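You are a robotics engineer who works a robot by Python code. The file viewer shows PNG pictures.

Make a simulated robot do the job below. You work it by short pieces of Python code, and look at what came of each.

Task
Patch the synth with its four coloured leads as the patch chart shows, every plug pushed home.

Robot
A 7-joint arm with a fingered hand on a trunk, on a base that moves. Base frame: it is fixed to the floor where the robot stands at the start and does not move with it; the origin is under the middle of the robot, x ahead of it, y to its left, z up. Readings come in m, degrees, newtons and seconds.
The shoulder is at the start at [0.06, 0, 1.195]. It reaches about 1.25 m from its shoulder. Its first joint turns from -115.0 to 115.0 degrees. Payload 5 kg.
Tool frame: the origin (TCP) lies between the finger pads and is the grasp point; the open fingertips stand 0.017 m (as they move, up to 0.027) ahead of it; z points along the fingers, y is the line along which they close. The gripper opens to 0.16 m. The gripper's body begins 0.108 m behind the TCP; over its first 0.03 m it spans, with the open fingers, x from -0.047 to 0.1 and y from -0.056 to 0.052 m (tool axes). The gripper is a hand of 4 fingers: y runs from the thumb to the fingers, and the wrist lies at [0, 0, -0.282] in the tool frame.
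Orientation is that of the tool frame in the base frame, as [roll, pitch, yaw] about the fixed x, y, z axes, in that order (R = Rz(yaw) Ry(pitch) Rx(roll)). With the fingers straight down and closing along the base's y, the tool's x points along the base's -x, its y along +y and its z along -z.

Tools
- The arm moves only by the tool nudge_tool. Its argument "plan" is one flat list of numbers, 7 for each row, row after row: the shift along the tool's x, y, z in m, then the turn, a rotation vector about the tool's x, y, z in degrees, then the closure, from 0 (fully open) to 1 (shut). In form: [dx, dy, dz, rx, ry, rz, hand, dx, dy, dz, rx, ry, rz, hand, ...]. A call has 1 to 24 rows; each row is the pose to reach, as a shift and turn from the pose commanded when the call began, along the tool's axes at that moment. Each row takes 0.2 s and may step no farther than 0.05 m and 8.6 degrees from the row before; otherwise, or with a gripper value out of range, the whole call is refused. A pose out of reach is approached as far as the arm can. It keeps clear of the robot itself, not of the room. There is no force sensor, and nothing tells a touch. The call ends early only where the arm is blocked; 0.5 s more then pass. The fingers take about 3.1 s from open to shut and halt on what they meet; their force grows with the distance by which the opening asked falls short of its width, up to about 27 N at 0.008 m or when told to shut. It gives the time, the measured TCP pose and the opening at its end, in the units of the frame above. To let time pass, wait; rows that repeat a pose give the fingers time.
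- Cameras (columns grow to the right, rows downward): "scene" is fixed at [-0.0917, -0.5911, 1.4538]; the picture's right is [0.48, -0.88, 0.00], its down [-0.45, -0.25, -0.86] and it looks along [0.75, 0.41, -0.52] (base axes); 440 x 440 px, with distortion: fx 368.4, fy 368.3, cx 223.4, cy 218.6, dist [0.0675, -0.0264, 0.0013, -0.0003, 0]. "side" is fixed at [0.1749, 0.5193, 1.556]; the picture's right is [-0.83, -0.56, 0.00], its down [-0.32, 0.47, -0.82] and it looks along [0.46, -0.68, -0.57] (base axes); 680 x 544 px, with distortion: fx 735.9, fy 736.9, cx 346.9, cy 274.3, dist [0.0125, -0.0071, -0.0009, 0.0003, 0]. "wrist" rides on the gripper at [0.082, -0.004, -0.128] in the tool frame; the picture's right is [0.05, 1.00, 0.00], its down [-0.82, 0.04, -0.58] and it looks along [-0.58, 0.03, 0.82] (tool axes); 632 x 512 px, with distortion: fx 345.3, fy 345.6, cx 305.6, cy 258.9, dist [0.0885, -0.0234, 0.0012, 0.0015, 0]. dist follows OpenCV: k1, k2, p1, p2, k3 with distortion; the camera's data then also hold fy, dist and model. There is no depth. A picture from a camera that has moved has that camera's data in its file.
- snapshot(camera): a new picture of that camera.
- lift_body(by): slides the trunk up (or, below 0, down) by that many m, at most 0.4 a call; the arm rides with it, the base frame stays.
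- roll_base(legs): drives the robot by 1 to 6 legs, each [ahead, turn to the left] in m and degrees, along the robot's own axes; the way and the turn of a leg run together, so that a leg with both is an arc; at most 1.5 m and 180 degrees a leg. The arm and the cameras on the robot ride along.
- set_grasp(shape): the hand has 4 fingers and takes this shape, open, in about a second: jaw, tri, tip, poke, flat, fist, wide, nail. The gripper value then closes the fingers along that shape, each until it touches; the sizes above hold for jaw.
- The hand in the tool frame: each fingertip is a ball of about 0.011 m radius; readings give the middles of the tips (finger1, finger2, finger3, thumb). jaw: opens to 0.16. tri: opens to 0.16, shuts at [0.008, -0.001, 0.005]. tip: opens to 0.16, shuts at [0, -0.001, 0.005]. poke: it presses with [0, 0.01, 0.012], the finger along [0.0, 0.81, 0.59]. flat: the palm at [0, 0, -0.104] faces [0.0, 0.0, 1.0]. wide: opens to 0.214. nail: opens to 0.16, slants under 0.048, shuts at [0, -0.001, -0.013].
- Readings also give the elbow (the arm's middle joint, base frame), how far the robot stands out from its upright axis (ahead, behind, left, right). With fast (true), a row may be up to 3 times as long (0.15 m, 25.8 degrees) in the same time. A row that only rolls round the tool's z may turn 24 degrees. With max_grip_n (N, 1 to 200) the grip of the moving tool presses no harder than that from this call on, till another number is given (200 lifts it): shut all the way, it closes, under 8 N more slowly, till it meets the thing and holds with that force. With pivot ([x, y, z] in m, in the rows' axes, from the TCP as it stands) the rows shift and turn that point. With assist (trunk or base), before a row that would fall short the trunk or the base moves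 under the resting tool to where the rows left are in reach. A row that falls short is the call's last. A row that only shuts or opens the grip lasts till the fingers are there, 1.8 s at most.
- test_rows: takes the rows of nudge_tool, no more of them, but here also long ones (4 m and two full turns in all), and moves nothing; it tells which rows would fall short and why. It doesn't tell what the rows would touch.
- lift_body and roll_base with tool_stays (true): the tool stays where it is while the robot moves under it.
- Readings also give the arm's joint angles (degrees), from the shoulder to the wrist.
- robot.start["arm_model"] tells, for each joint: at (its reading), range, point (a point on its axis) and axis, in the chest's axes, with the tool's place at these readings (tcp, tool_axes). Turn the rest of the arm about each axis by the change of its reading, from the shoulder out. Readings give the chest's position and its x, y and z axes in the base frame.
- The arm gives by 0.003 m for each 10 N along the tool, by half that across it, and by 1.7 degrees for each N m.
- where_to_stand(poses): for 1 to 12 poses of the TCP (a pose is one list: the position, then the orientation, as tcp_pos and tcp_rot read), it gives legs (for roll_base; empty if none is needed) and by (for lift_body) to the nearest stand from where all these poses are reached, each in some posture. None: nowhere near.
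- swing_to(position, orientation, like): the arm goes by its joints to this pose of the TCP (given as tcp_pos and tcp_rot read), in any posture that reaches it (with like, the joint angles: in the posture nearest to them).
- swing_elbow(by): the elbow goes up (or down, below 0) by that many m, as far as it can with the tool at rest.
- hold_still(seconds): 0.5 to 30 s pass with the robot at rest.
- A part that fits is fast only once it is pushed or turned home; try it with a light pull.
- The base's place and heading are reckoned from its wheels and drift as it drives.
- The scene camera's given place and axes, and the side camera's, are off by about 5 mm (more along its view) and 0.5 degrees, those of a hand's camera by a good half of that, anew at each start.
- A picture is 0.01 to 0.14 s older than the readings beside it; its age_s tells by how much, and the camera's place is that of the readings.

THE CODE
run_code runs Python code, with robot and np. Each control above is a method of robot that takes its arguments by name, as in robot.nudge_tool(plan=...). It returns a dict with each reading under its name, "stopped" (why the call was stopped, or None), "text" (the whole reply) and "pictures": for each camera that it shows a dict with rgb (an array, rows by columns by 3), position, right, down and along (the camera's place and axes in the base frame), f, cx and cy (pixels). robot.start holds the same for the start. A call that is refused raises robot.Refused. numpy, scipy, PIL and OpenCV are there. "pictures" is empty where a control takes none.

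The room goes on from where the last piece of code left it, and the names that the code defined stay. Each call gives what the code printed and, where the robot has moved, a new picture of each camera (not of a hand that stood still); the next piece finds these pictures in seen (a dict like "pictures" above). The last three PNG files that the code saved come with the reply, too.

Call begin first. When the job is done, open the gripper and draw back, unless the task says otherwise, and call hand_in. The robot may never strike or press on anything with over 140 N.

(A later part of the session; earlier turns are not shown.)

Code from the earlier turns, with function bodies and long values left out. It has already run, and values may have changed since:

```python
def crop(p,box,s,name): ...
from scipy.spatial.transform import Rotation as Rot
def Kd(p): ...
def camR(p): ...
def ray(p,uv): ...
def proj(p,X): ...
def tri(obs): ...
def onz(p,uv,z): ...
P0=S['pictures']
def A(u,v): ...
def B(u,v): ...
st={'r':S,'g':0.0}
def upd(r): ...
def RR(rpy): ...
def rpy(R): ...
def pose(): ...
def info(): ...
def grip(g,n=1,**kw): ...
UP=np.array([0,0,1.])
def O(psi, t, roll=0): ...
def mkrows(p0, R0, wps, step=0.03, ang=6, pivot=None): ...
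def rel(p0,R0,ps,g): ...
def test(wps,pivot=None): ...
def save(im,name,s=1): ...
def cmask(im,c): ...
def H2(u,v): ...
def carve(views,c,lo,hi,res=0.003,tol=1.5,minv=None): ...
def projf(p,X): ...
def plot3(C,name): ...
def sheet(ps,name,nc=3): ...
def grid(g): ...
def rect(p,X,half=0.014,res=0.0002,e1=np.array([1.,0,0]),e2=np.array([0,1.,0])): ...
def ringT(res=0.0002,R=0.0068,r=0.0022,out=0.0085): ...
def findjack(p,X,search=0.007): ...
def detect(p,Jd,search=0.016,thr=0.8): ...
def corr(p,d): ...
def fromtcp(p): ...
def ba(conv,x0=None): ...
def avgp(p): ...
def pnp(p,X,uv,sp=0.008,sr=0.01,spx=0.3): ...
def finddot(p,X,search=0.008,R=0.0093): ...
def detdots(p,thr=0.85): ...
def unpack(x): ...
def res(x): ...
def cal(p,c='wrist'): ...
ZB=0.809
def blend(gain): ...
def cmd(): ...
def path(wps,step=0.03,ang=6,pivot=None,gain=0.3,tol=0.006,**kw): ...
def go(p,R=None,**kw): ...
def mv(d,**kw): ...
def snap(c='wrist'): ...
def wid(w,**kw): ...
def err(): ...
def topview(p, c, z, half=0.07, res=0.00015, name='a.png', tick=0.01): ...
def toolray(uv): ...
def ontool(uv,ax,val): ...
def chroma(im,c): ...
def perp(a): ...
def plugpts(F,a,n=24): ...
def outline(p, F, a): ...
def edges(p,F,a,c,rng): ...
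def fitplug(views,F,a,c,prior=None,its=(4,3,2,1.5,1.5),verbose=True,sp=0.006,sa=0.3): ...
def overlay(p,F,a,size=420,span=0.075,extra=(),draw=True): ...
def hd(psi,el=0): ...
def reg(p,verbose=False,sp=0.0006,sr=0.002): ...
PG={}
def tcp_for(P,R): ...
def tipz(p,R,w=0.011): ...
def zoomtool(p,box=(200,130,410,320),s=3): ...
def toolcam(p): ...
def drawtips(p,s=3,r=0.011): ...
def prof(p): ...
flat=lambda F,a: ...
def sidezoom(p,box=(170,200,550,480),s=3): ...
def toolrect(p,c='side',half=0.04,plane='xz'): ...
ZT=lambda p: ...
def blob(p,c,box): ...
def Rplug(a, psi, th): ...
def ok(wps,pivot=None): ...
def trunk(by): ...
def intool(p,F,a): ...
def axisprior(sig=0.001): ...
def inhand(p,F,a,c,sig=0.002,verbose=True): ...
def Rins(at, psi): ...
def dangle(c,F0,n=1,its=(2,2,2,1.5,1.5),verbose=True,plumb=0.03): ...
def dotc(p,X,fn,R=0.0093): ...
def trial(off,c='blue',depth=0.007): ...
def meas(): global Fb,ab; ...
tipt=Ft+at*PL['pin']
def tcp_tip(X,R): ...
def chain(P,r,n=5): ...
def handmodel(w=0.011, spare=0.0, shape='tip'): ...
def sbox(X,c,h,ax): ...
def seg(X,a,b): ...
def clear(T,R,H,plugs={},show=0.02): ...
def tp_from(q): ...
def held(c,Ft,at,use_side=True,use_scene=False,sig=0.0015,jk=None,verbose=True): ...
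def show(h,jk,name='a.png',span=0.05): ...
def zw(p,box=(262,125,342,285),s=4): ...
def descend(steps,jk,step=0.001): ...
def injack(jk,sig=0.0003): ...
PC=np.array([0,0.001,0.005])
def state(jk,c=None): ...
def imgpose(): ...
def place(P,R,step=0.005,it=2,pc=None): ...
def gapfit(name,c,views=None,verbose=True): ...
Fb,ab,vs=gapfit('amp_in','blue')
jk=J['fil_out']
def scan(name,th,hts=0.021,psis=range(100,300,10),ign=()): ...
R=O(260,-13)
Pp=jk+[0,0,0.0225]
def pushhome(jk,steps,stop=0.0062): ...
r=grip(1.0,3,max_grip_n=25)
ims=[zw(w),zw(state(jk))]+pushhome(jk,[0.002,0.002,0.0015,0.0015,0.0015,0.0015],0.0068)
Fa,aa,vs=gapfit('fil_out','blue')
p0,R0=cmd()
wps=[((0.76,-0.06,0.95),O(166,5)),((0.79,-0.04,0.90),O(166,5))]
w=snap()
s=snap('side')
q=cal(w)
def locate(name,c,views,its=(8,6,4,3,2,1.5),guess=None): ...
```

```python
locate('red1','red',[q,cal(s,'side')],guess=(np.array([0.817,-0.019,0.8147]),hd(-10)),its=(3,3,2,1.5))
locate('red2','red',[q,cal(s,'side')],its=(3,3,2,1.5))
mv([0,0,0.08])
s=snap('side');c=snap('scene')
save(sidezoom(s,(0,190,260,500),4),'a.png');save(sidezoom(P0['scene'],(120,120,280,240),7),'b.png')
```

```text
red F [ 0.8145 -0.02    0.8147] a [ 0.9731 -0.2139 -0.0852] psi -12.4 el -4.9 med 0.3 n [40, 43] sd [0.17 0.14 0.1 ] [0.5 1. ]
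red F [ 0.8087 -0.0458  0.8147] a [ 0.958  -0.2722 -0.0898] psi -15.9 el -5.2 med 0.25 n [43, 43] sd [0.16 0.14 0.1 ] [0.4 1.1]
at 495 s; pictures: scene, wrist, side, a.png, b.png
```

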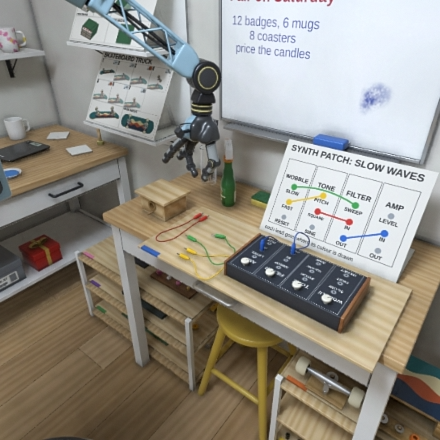

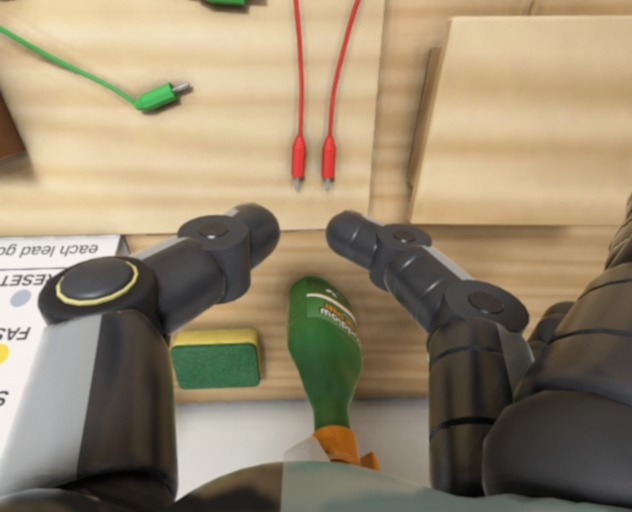

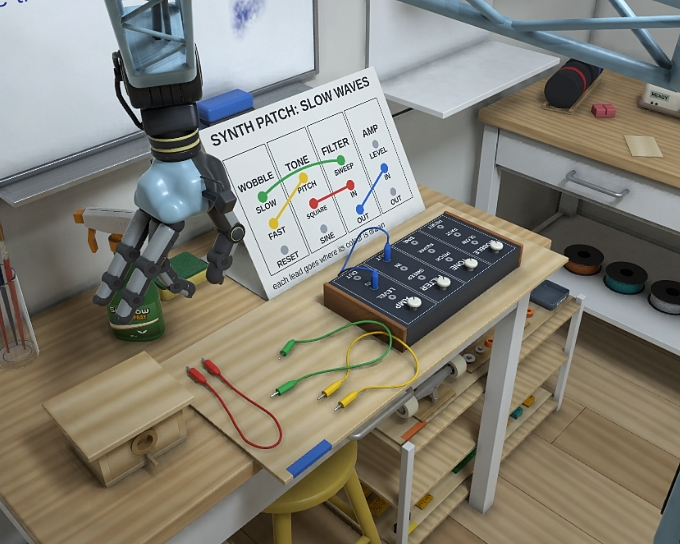

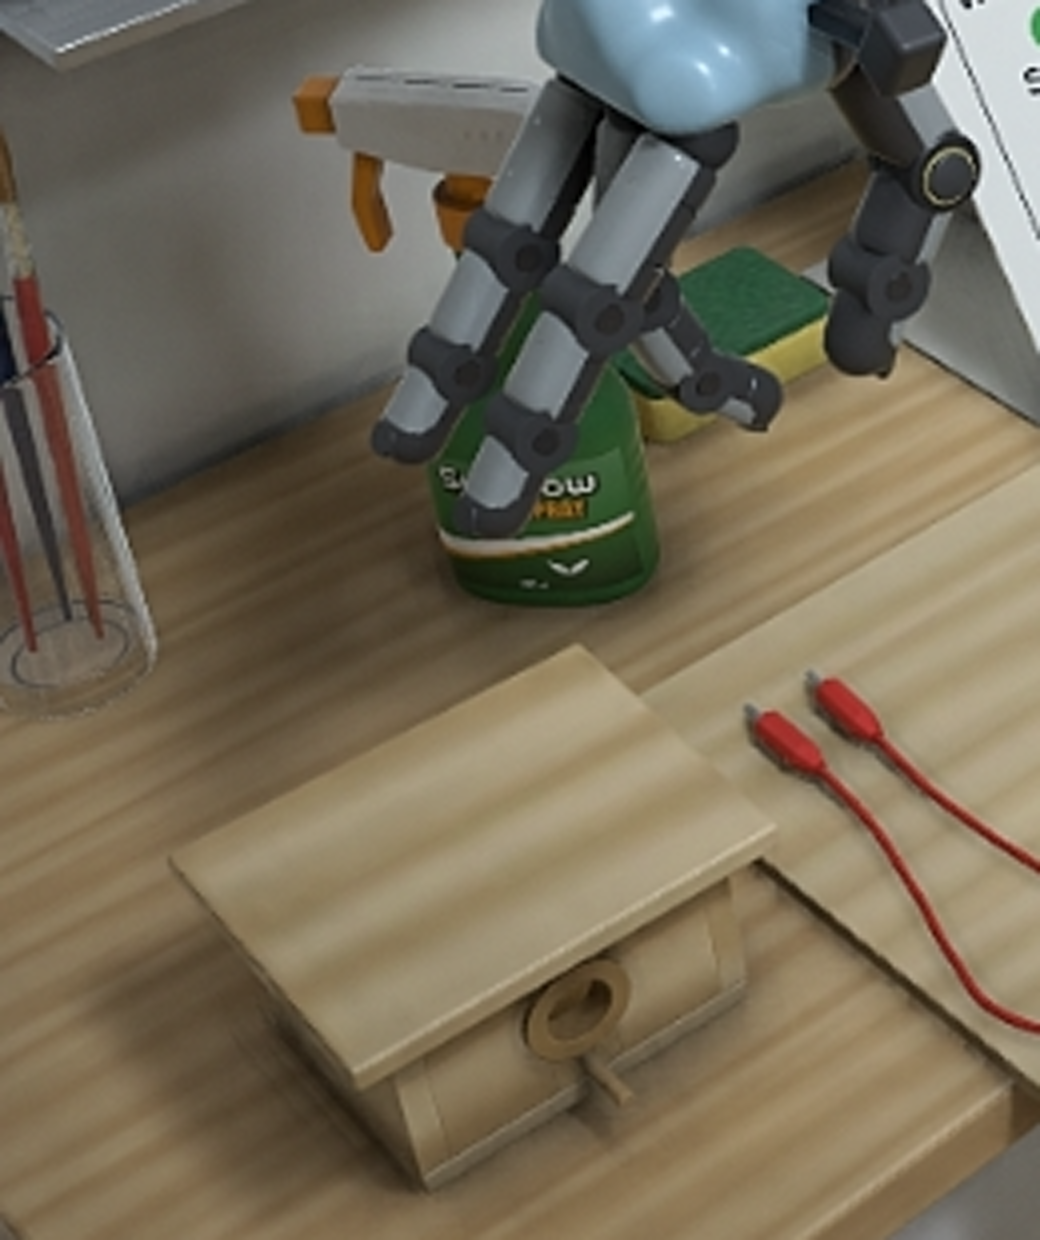

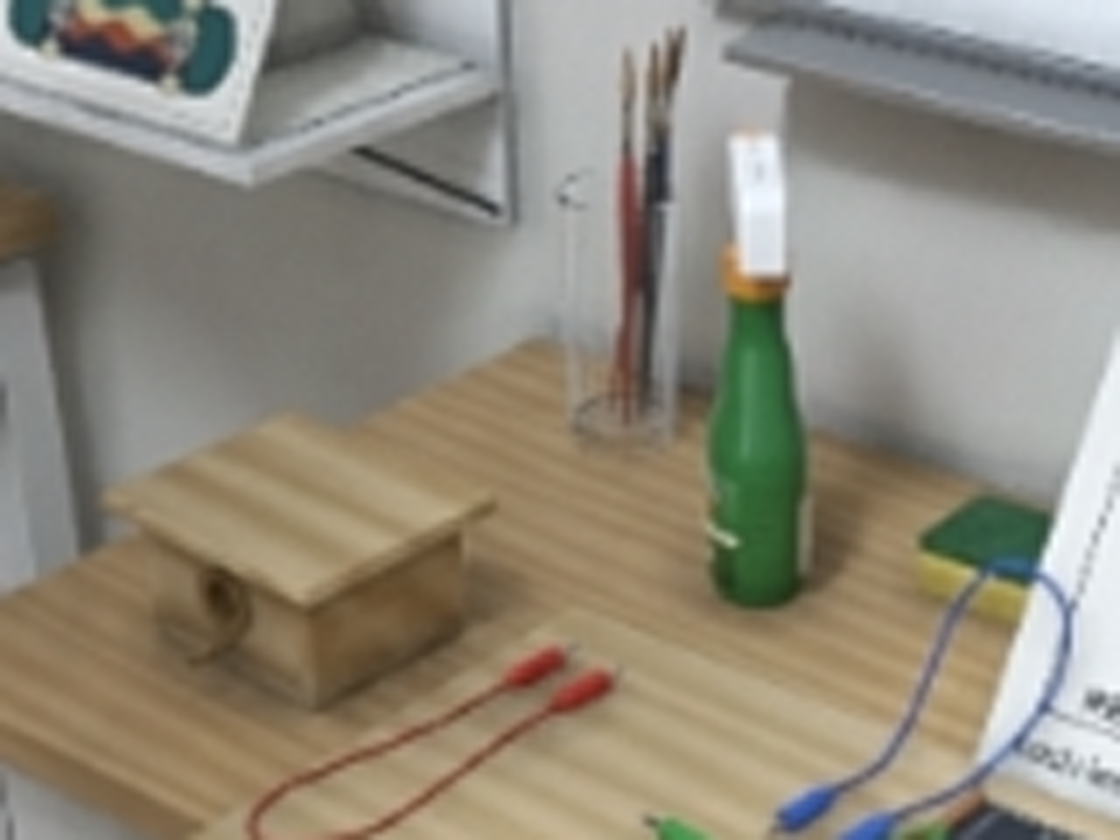

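```python
sS=cal(P0['side'],'side');sC=cal(P0['scene'],'scene')
A4=lambda u,v:((u+.5)/4-.5,190+(v+.5)/4-.5);B7=lambda u,v:(120+(u+.5)/7-.5,120+(v+.5)/7-.5)
BH=[tri([(sS,A4(*a)),(sC,B7(*b))]) for a,b in[((775,827),(305,603)),((577,645),(495,500)),((168,860),(285,415)),((357,1075),(104,500))]]
for b in BH: print(b)
BT=tri([(sS,(137,325)),(sC,B7(757,585))]);BTt=tri([(sS,(120,212)),(sC,B7(757,145))]);print(BT,BTt)
BHp=np.array([b[0] for b in BH]);BHC=BHp.mean(0);u=BHp[1]-BHp[0];u[2]=0;u/=np.linalg.norm(u);BAX=np.array([u,np.cross(UP,u),UP]).T
BHH=abs((BHp-BHC)@BAX).max(0);top=BHp[:,2].max();BHC[2]=(top+0.8)/2;BHH[2]=(top-0.8)/2;print(BHC,BHH)
_clear=clear
def clear(T,R,H,plugs={},show=0.02):
    s=_clear(T,R,H,plugs,show)
    for n,fn in(('house',lambda X:sbox(X,BHC,BHH,BAX)),('bottle',lambda X:seg(X,np.r_[BT[0][:2],0.8],np.r_[BT[0][:2],BTt[0][2]-0.03])-0.042)):
        v,p=min(((fn(T+S_[:,:3]@R.T)-S_[:,3]).min(),p) for p,S_ in H.items())
        if v<show+0.02: s+=' %s:%.0f(%s)'%(n,v*1000,p)
    return s
for k in('green1','green2','yel1','yel2'): print(k,PG[k])
F,a=PG['red2'];R=O(-15,0,-2);T=tcp_for(F-a*0.012,R);T[2]=0.8288
print(clear(T,R,handmodel(0.016,0),{'r1':PG['red1']}))
for T2,R2 in[((0.79,-0.09,0.8288),O(-40,0,-2)),((0.78,-0.10,0.8288),O(-60,0,-2)),((0.78,-0.10,0.8288),O(-15,0,-2))]: print(clear(np.array(T2),R2,handmodel(0.005,0.5)))
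```

```text
(array([0.7242, 0.0593, 0.8748]), [0.0023, 0.0023])
(array([0.8436, 0.0333, 0.8777]), [0.0004, 0.0004])
(array([0.8725, 0.1797, 0.8786]), [0.0007, 0.0007])
(array([0.756 , 0.2029, 0.8761]), [0.0, 0.0])
(array([ 0.964 , -0.053 ,  0.8014]), [0.0085, 0.0085]) (array([ 0.9504, -0.0516,  1.0314]), [0.0062, 0.0062])
[0.7991 0.1188 0.8393] [0.0617 0.075  0.0393]
green1 (array([ 0.7132, -0.134 ,  0.8151]), array([ 0.2973,  0.9548, -0.0001]))
green2 (array([ 0.6751, -0.1218,  0.8152]), array([0.2329, 0.9725, 0.0016]))
yel1 (array([ 0.6258, -0.0902,  0.8142]), array([ 0.1305,  0.9913, -0.0156]))
yel2 (array([ 0.5941, -0.086 ,  0.8142]), array([ 0.1283,  0.9917, -0.0075]))
r1:-8(thumb) board:-1(thumb) house:7(thumb) bottle:21(cam)
board:-0(thumb)
board:-0(thumb)
board:-0(thumb)
at 495 s; pictures: none, as the robot has not moved
```

```python
R=O(-14,5,-2);wid(0.026)
TH=np.array([0,-0.0258,0.004])
mid=lambda x:np.array([x,np.interp(x,[0.735,0.76,0.78,0.80],[-0.0135,-0.0205,-0.025,-0.030]),0])
def Tth(x,z):
    T=mid(x)-R@TH;T[2]=z;return T
wps=[((0.72,-0.07,1.02),O(90,0)),((0.72,-0.07,1.02),O(20,5)),(Tth(0.74,0.97),R),(Tth(0.74,0.86),R)]
for x in(0.74,0.80): print(clear(Tth(x,0.8295),R,handmodel(0.026,0)))
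if ok(wps+[(Tth(0.74,0.83),R),(Tth(0.80,0.83),R)]):
    path(wps[:3]);path(wps[3:],step=0.015);info();print(err())
w=snap();save(w,'a.png',2)
```

```text
board:-0(thumb) house:15(thumb)
board:-0(thumb) house:17(thumb) bottle:37(cam)
would fall short: row 8, 9, 10, 11, 12, 13 (row 8: joint 7 at its end (1 is at the shoulder); short by 0.0 m and 13.0 degrees; another posture of the arm reaches the last pose; with assist the robot looks for a place from which the rows are in reach)
fingertips at the last pose, as now bent (base frame): [[0.791, -0.183, 0.853], [0.788, -0.079, 0.826], [0.734, -0.167, 0.846], [0.8, -0.031, 0.826]]
at 496 s; pictures: scene, wrist, side, a.png
```

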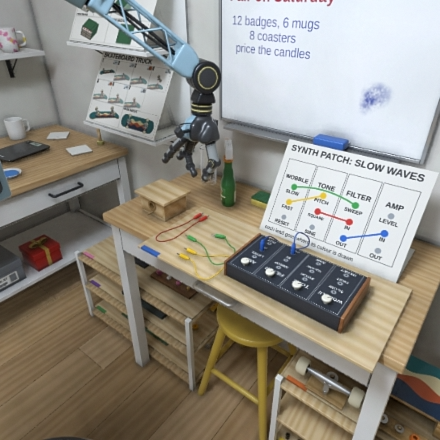

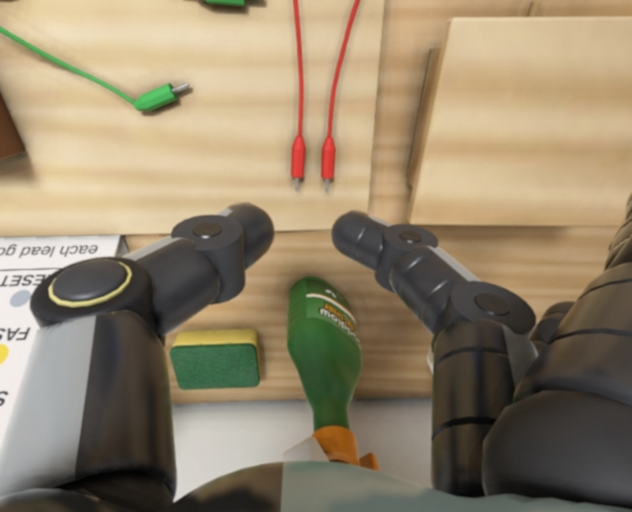

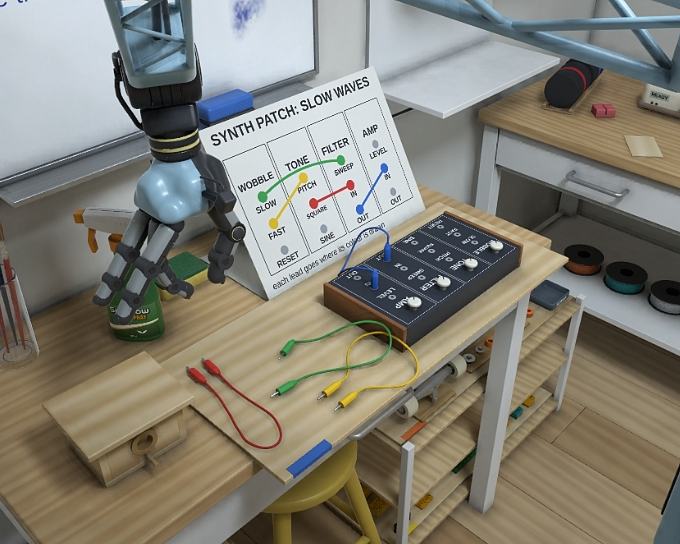

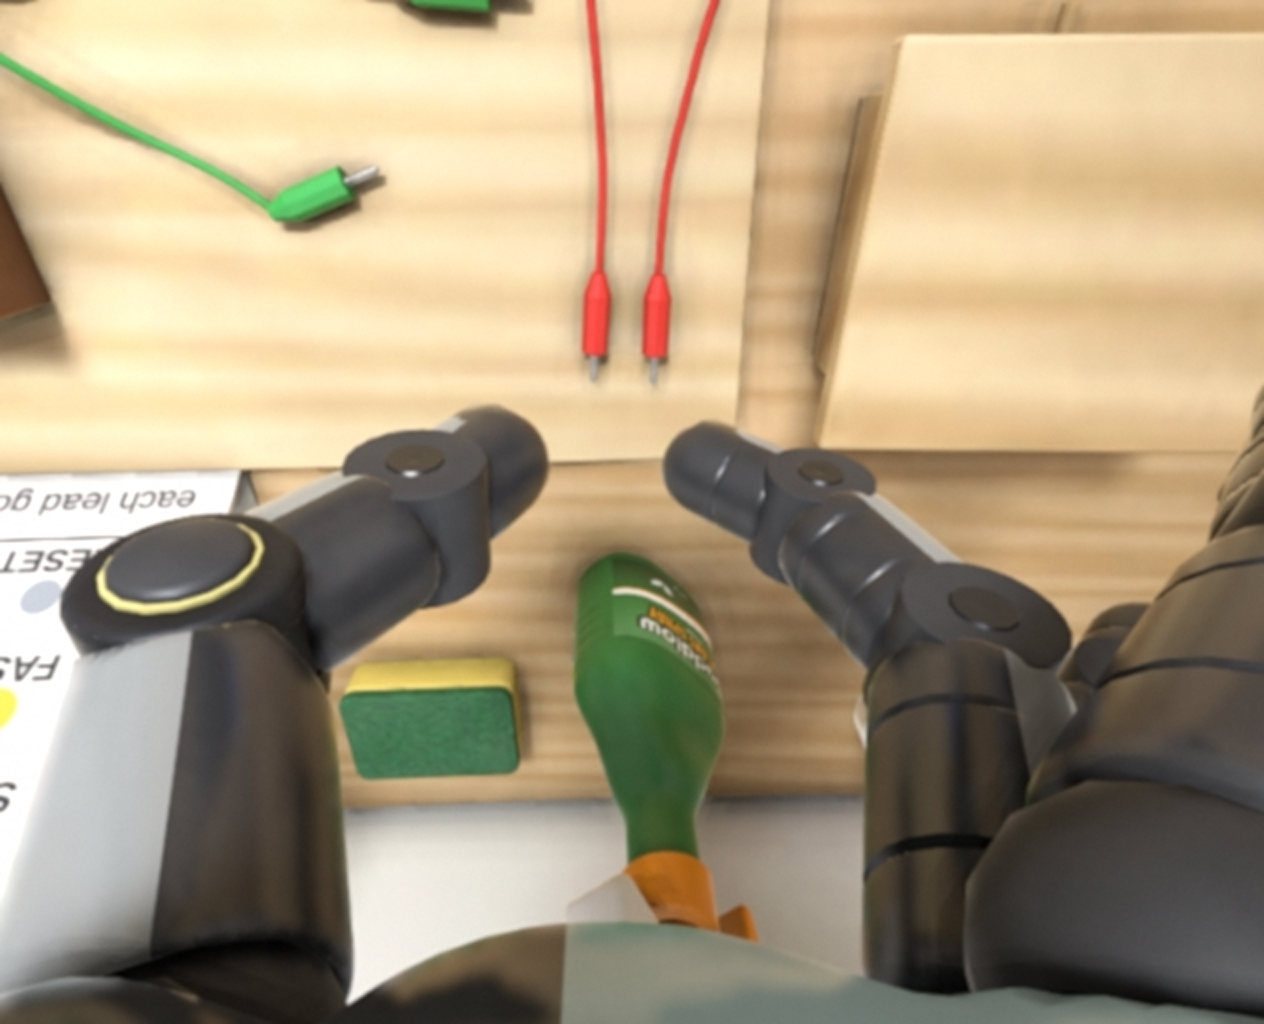

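```python
wps=[((0.72,-0.07,1.02),O(230,0)),((0.72,-0.07,1.02),O(300,5)),(Tth(0.74,0.97),R),(Tth(0.74,0.86),R)]
if ok(wps+[(Tth(0.74,0.83),R),(Tth(0.80,0.83),R)]):
    path(wps[:3]);path(wps[3:],step=0.015);info();print(err())
w=snap();save(w,'a.png',2)
```

```text
would fall short: row 11, 12, 13, 14 (row 11: joint 7 at its end (1 is at the shoulder); short by 0.004 m and 48.0 degrees; another posture of the arm reaches the last pose; with assist the robot looks for a place from which the rows are in reach)
fingertips at the last pose, as now bent (base frame): [[0.791, -0.183, 0.853], [0.788, -0.079, 0.826], [0.734, -0.167, 0.846], [0.8, -0.031, 0.826]]
at 496 s; pictures: scene, wrist, side, a.png
```

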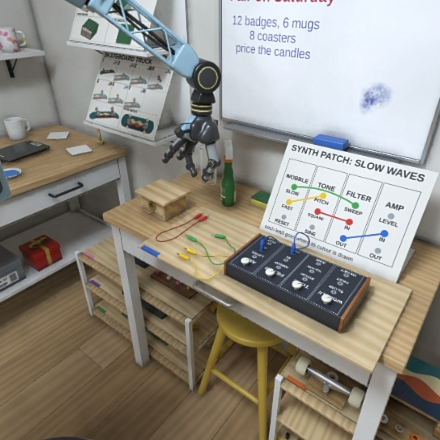

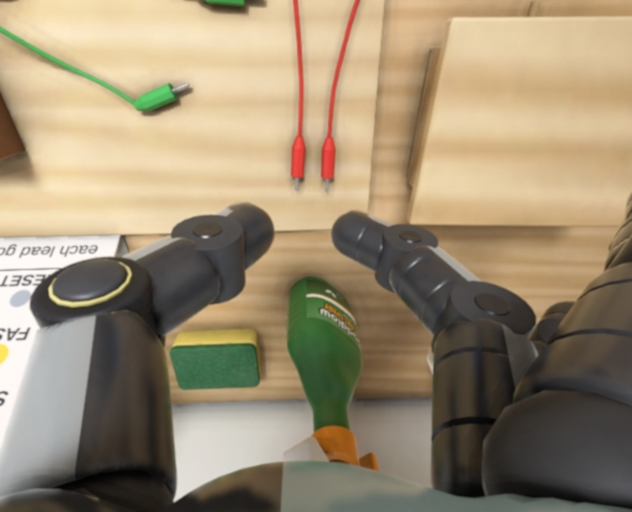

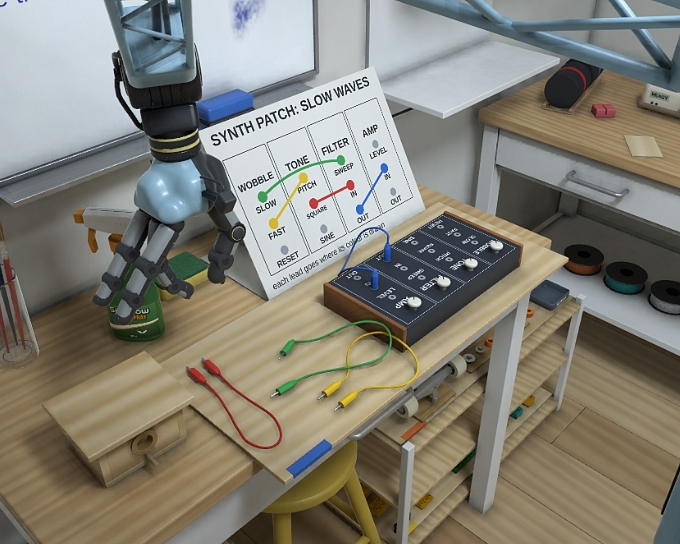

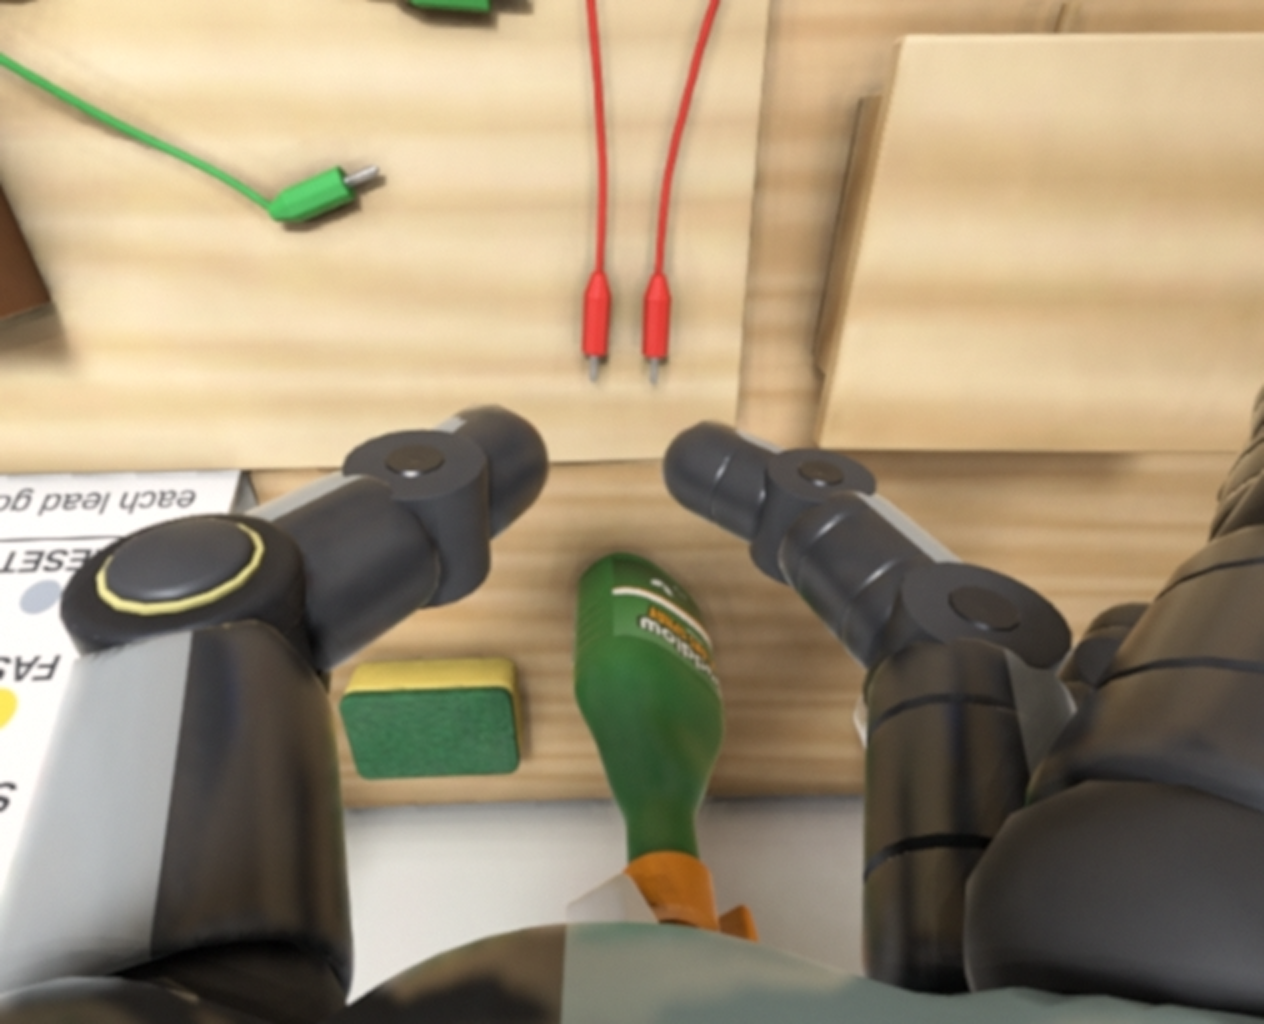

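```python
if ok(wps[:2]): path(wps[:2]);info()
if ok(wps[2:]+[(Tth(0.74,0.83),R),(Tth(0.80,0.83),R)]):
    path(wps[2:3]);path(wps[3:],step=0.015);info();print(err())
w=snap();save(w,'a.png',1.5)
```

```text
t 501.0 pos [0.7215, -0.0704, 1.0193] rot [179.9, -4.9, -59.6] w 0.0261 q [-15.7, 52.2, -26.5, 104.6, -143.6, -28.5, -63.7] elbow [0.4661, 0.0932, 1.6705] chest z 1.3947
t 505.4 pos [0.733, -0.0401, 0.8606] rot [177.8, -5.0, -14.0] w 0.0261 q [-10.6, 66.6, -16.5, 97.2, -137.6, -17.2, -112.2] elbow [0.5279, 0.0732, 1.5565] chest z 1.3957
(array([-0.3203, -0.2806,  0.42  ]), array([-0.1307,  0.0302, -0.1342]))
at 505 s; pictures: scene, wrist, side, a.png
```

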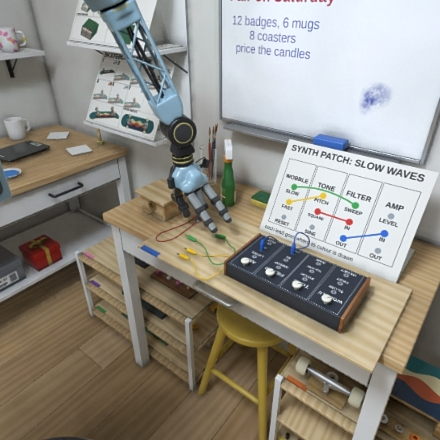

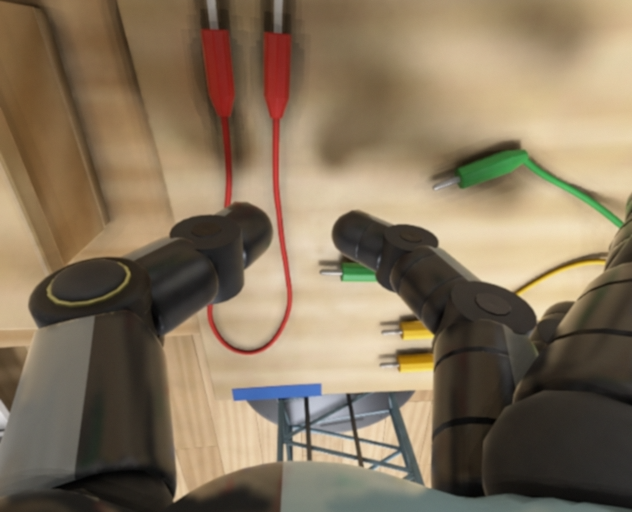

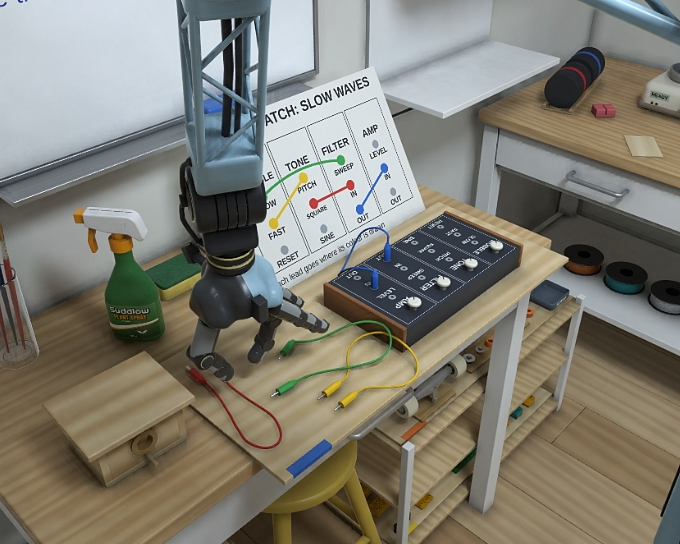

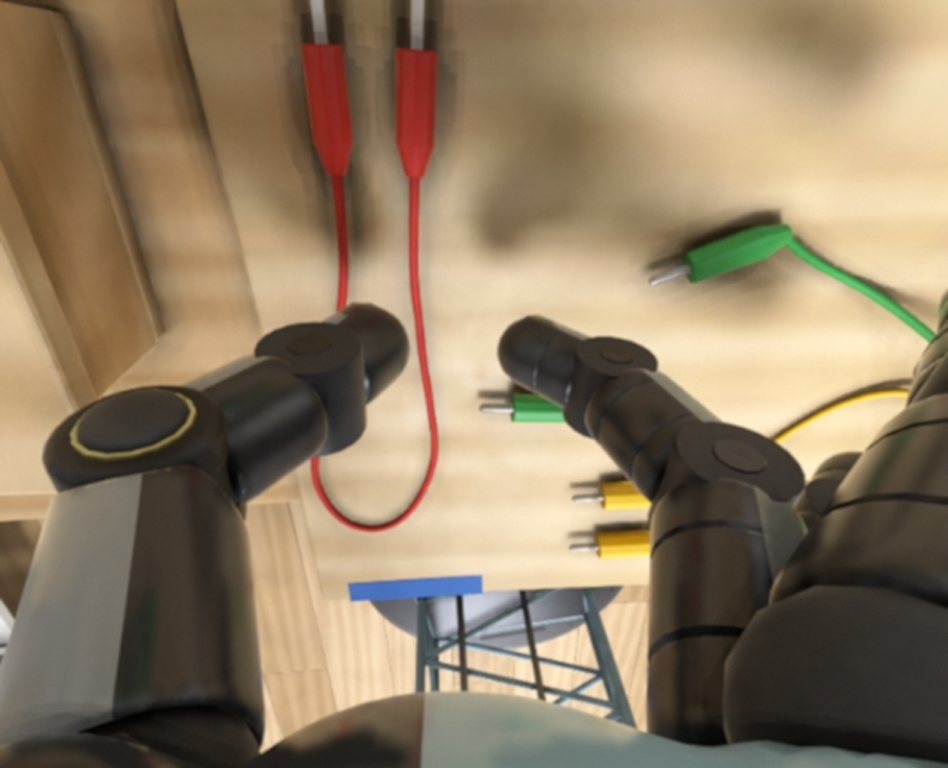

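```python
go(Tth(0.74,0.8305),R,step=0.006,gain=0)
path([(Tth(0.76,0.8305),R),(Tth(0.78,0.8303),R),(Tth(0.798,0.830),R)],step=0.004,gain=0);print(err())
w=snap();q=cal(w)
locate('red2','red',[q],its=(8,6,4,3,2,1.5),guess=(PG['red2'][0]+[-0.001,-0.004,0],hd(-15)))
save(overlay(q,*PG['red2'],800,0.14),'a.png')
```

```text
(array([-0.2576, -0.5009,  0.7   ]), array([-0.0661,  0.1162, -0.0829]))
red F [ 0.8054 -0.048   0.8147] a [ 0.9591 -0.2831  0.0005] psi -16.4 el 0.0 med 0.17 n [28] sd [0.2  0.12 0.1 ] [0.4 0.3]
at 511 s; pictures: scene, wrist, side, a.png
```

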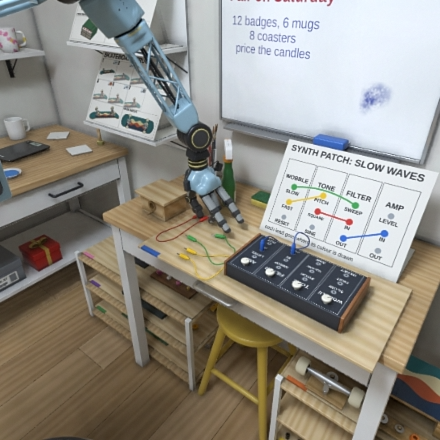

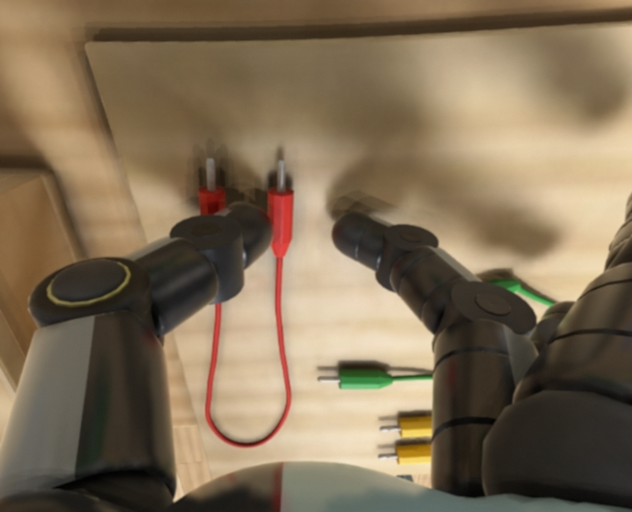

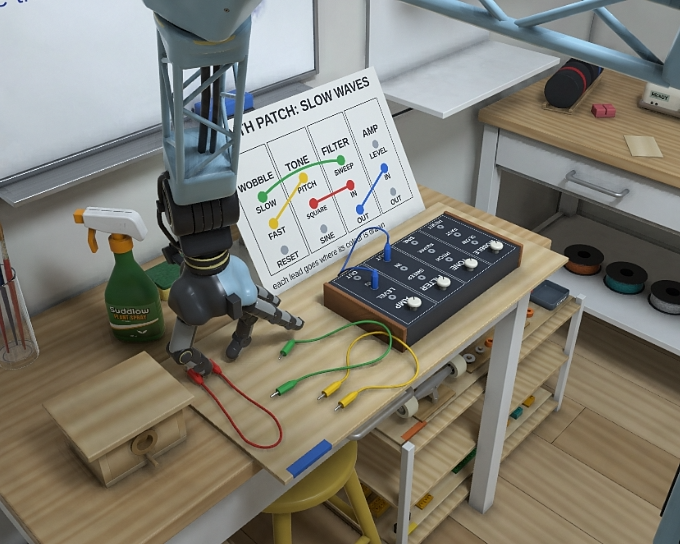

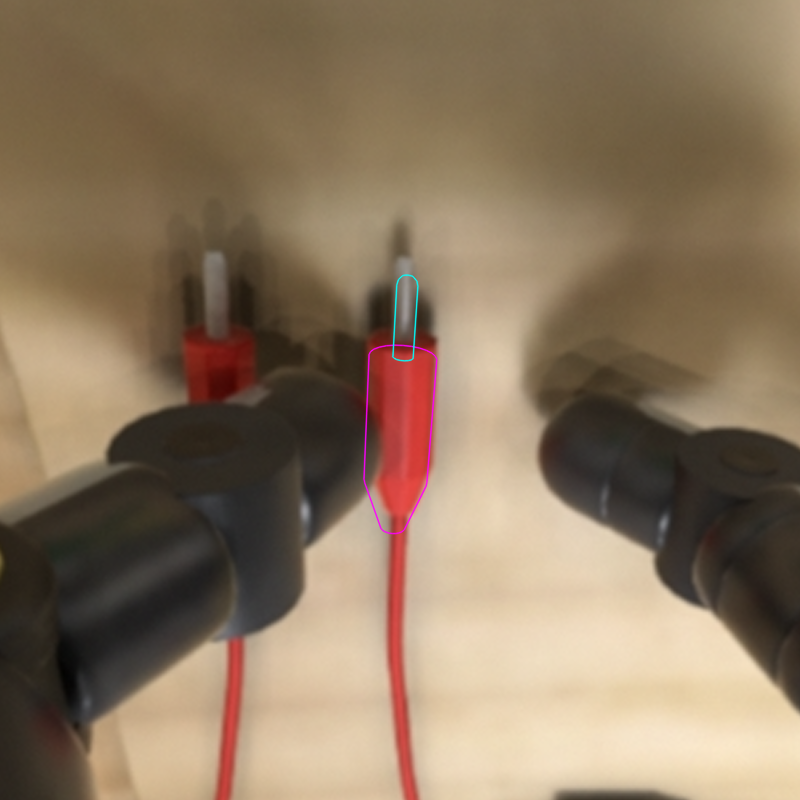

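```python
mv([0,0,-0.001],gain=0)
wid(0.014);r=grip(1.0,3,max_grip_n=3);print(r['gripper_width'],r['fingertips']);w1=snap()
p0,R0=cmd()
wps=[((0.80,-0.08,p0[2]),O(-35,5,-2)),((0.805,-0.11,p0[2]),O(-60,5,-2))]
for T_,R_ in wps: print(clear(np.array(T_),R_,handmodel(0.005,0.5)))
path(wps,step=0.004,ang=2.5,gain=0);w2=snap();s=snap('side')
sheet([w1,w2],'a.png',2);save(sidezoom(s,(150,290,380,480),4),'b.png')
```

```text
0.003 [[0.0304, 0.11, -0.0035], [-0.0003, 0.0083, 0.0061], [-0.0305, 0.1118, -0.005], [0.0001, -0.0161, 0.0036]]
board:-0(thumb)
board:-0(thumb)
at 519 s; pictures: scene, wrist, side, a.png, b.png
```

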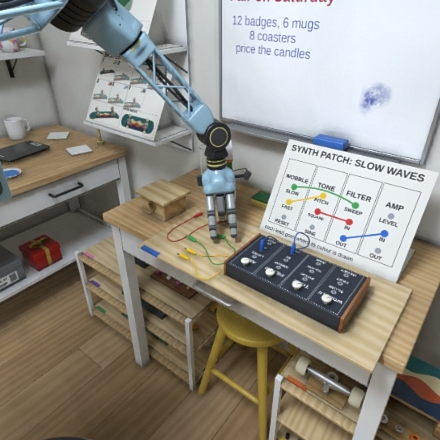

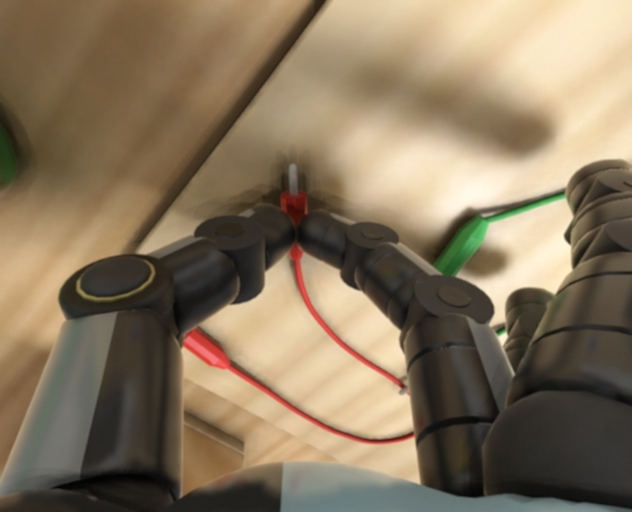

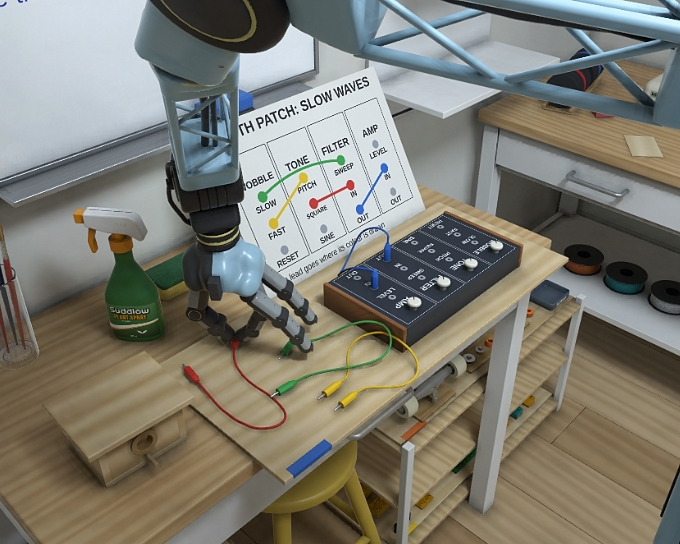

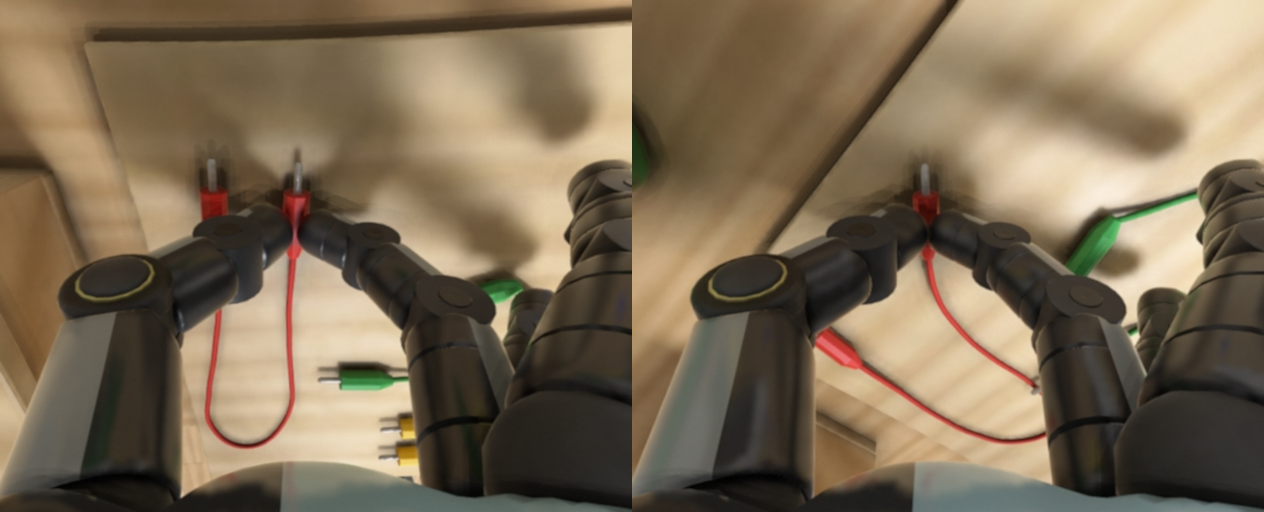

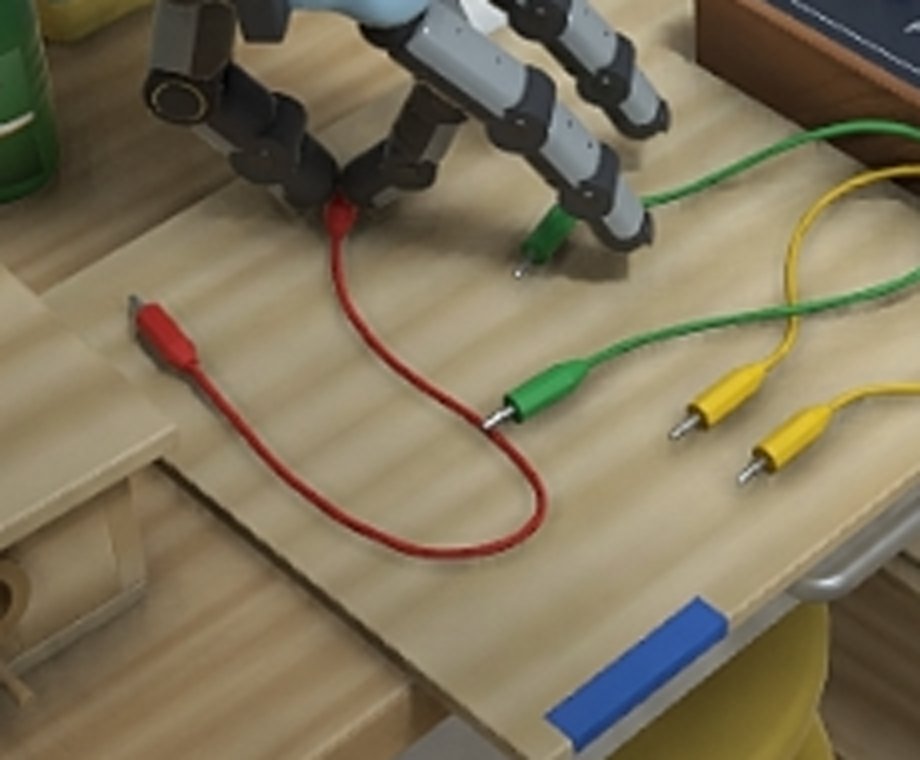

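```python
z=p0[2]+0.0002
wps=[((0.812,-0.135,z),O(-90,0,-3.5)),((0.806,-0.158,z),O(-130,0,-3.5)),((0.785,-0.170,z),O(-170,0,-3.5)),((0.77,-0.168,z),O(-190,0,-3.5))]
for T_,R_ in wps: print(clear(np.array(T_),R_,handmodel(0.005,0.5),show=0.03))
if ok(wps):
    path(wps,step=0.004,ang=3,gain=0);w2=snap();s2=snap('side')
    wid(0.02);mv([0,0,0.055],step=0.01);w=snap();s=snap('side')
    sheet([w2,w],'a.png',2);save(sidezoom(s,(150,270,380,480),4),'b.png')
```

```text
board:-0(thumb)
board:-0(thumb) chart:29(thumb)
board:-0(thumb)
board:-0(thumb)
at 533 s; pictures: scene, wrist, side, a.png, b.png
```

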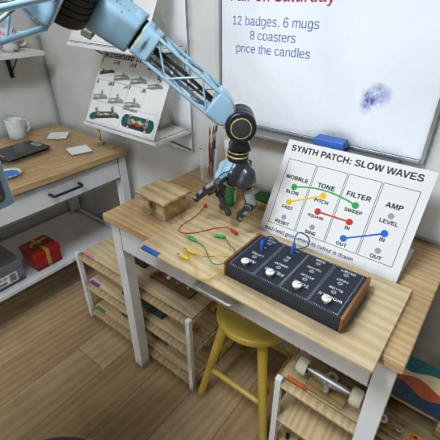

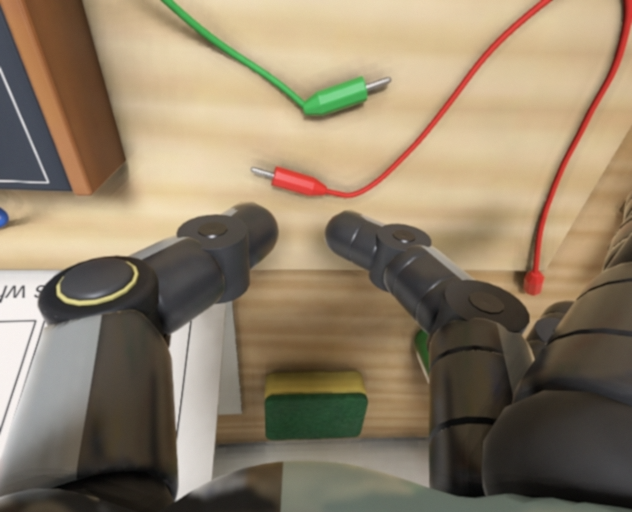

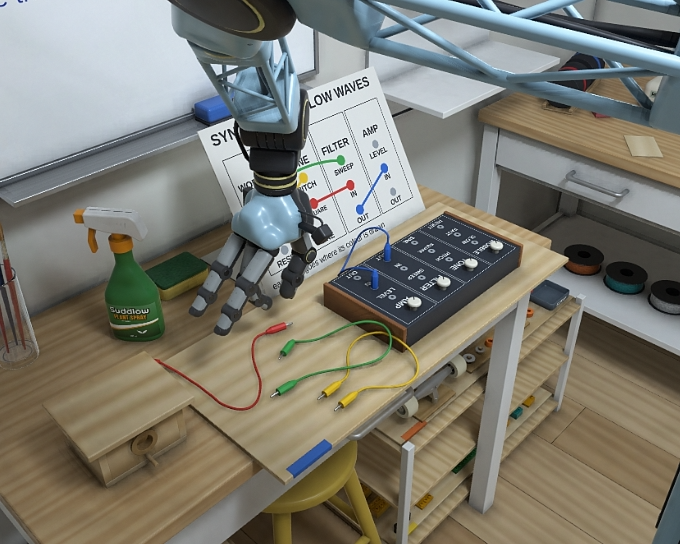

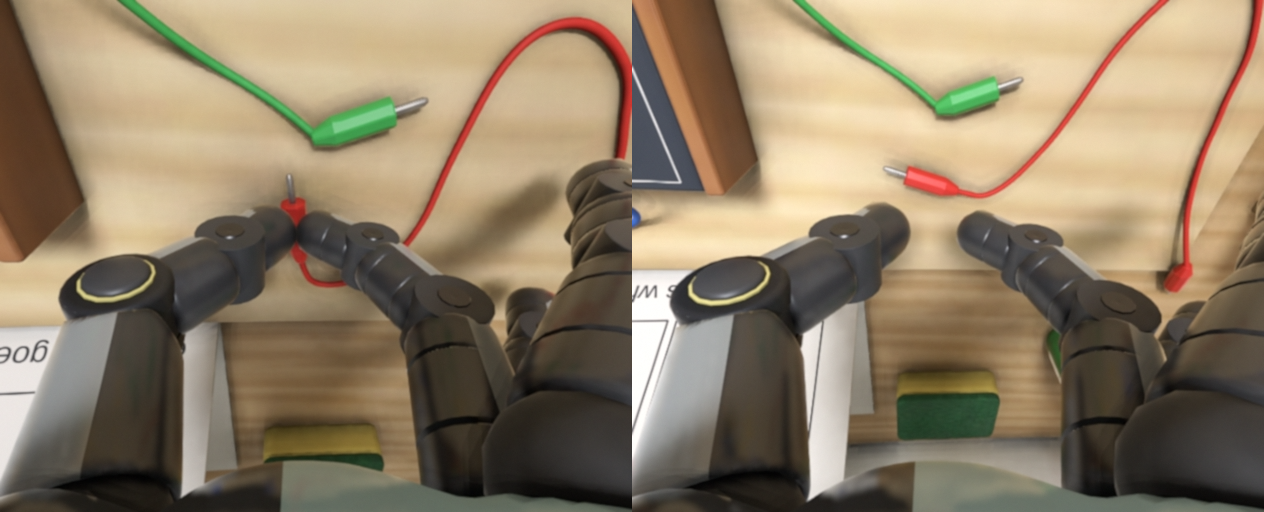

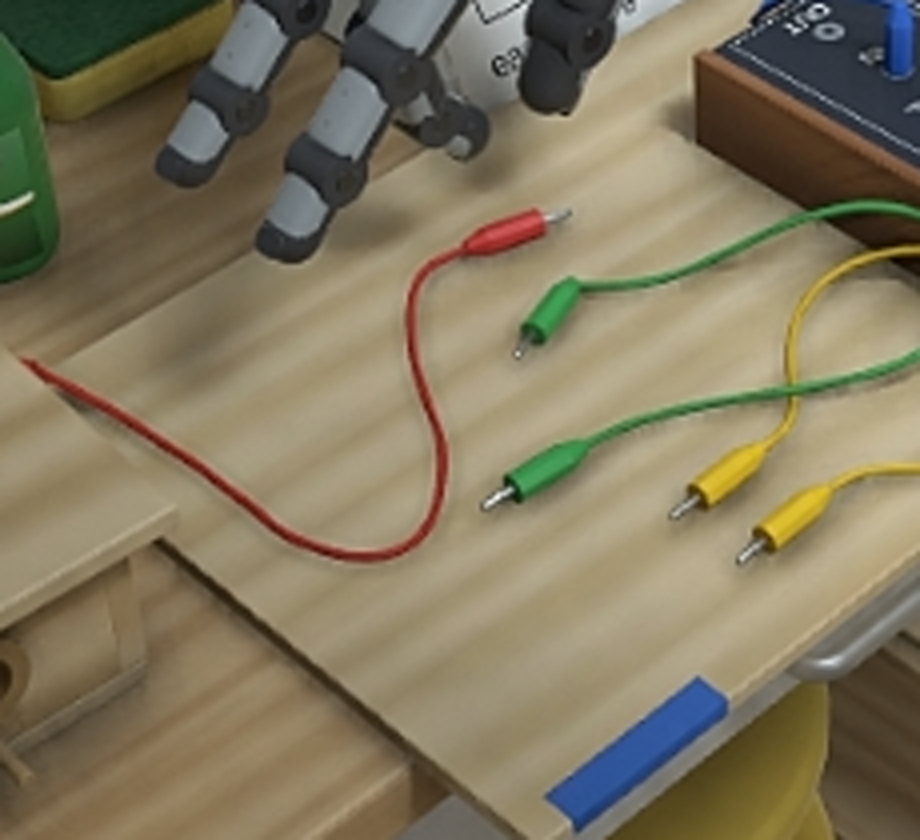

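```python
print(tipt, PC); info()
```

```text
[0.0167 0.0003 0.0348] [0.    0.001 0.005]
t 532.5 pos [0.7708, -0.1671, 0.884] rot [176.5, 0.4, 170.2] w 0.0205 q [-15.4, 78.4, -46.9, 86.1, -105.8, -51.6, 38.8] elbow [0.5448, 0.1003, 1.4534] chest z 1.3838
at 533 s; pictures: none, as the robot has not moved
```

```python
Rv=O(170,0,0)
print(ok([([0.77,-0.14,0.96],Rv),([0.80,-0.11,1.02],Rv)]))
path([([0.77,-0.15,0.96],Rv),([0.78,-0.11,1.02],Rv)]);info()
w=snap();q=cal(w);s=cal(snap('side'),'side');sc=cal(snap('scene'),'scene')
topview(q,(0.73,-0.11),0.811,half=0.19,res=0.0004,name='a.png',tick=0.02)
topview(s,(0.73,-0.11),0.811,half=0.19,res=0.0004,name='b.png',tick=0.02)
```

```text
True
t 534.9 pos [0.7788, -0.1112, 1.0211] rot [179.9, -0.2, 170.2] w 0.0204 q [-25.8, 69.2, -55.0, 91.4, -114.1, -57.0, 48.1] elbow [0.5027, 0.1748, 1.5389] chest z 1.3838
at 535 s; pictures: scene, wrist, side, a.png, b.png
```

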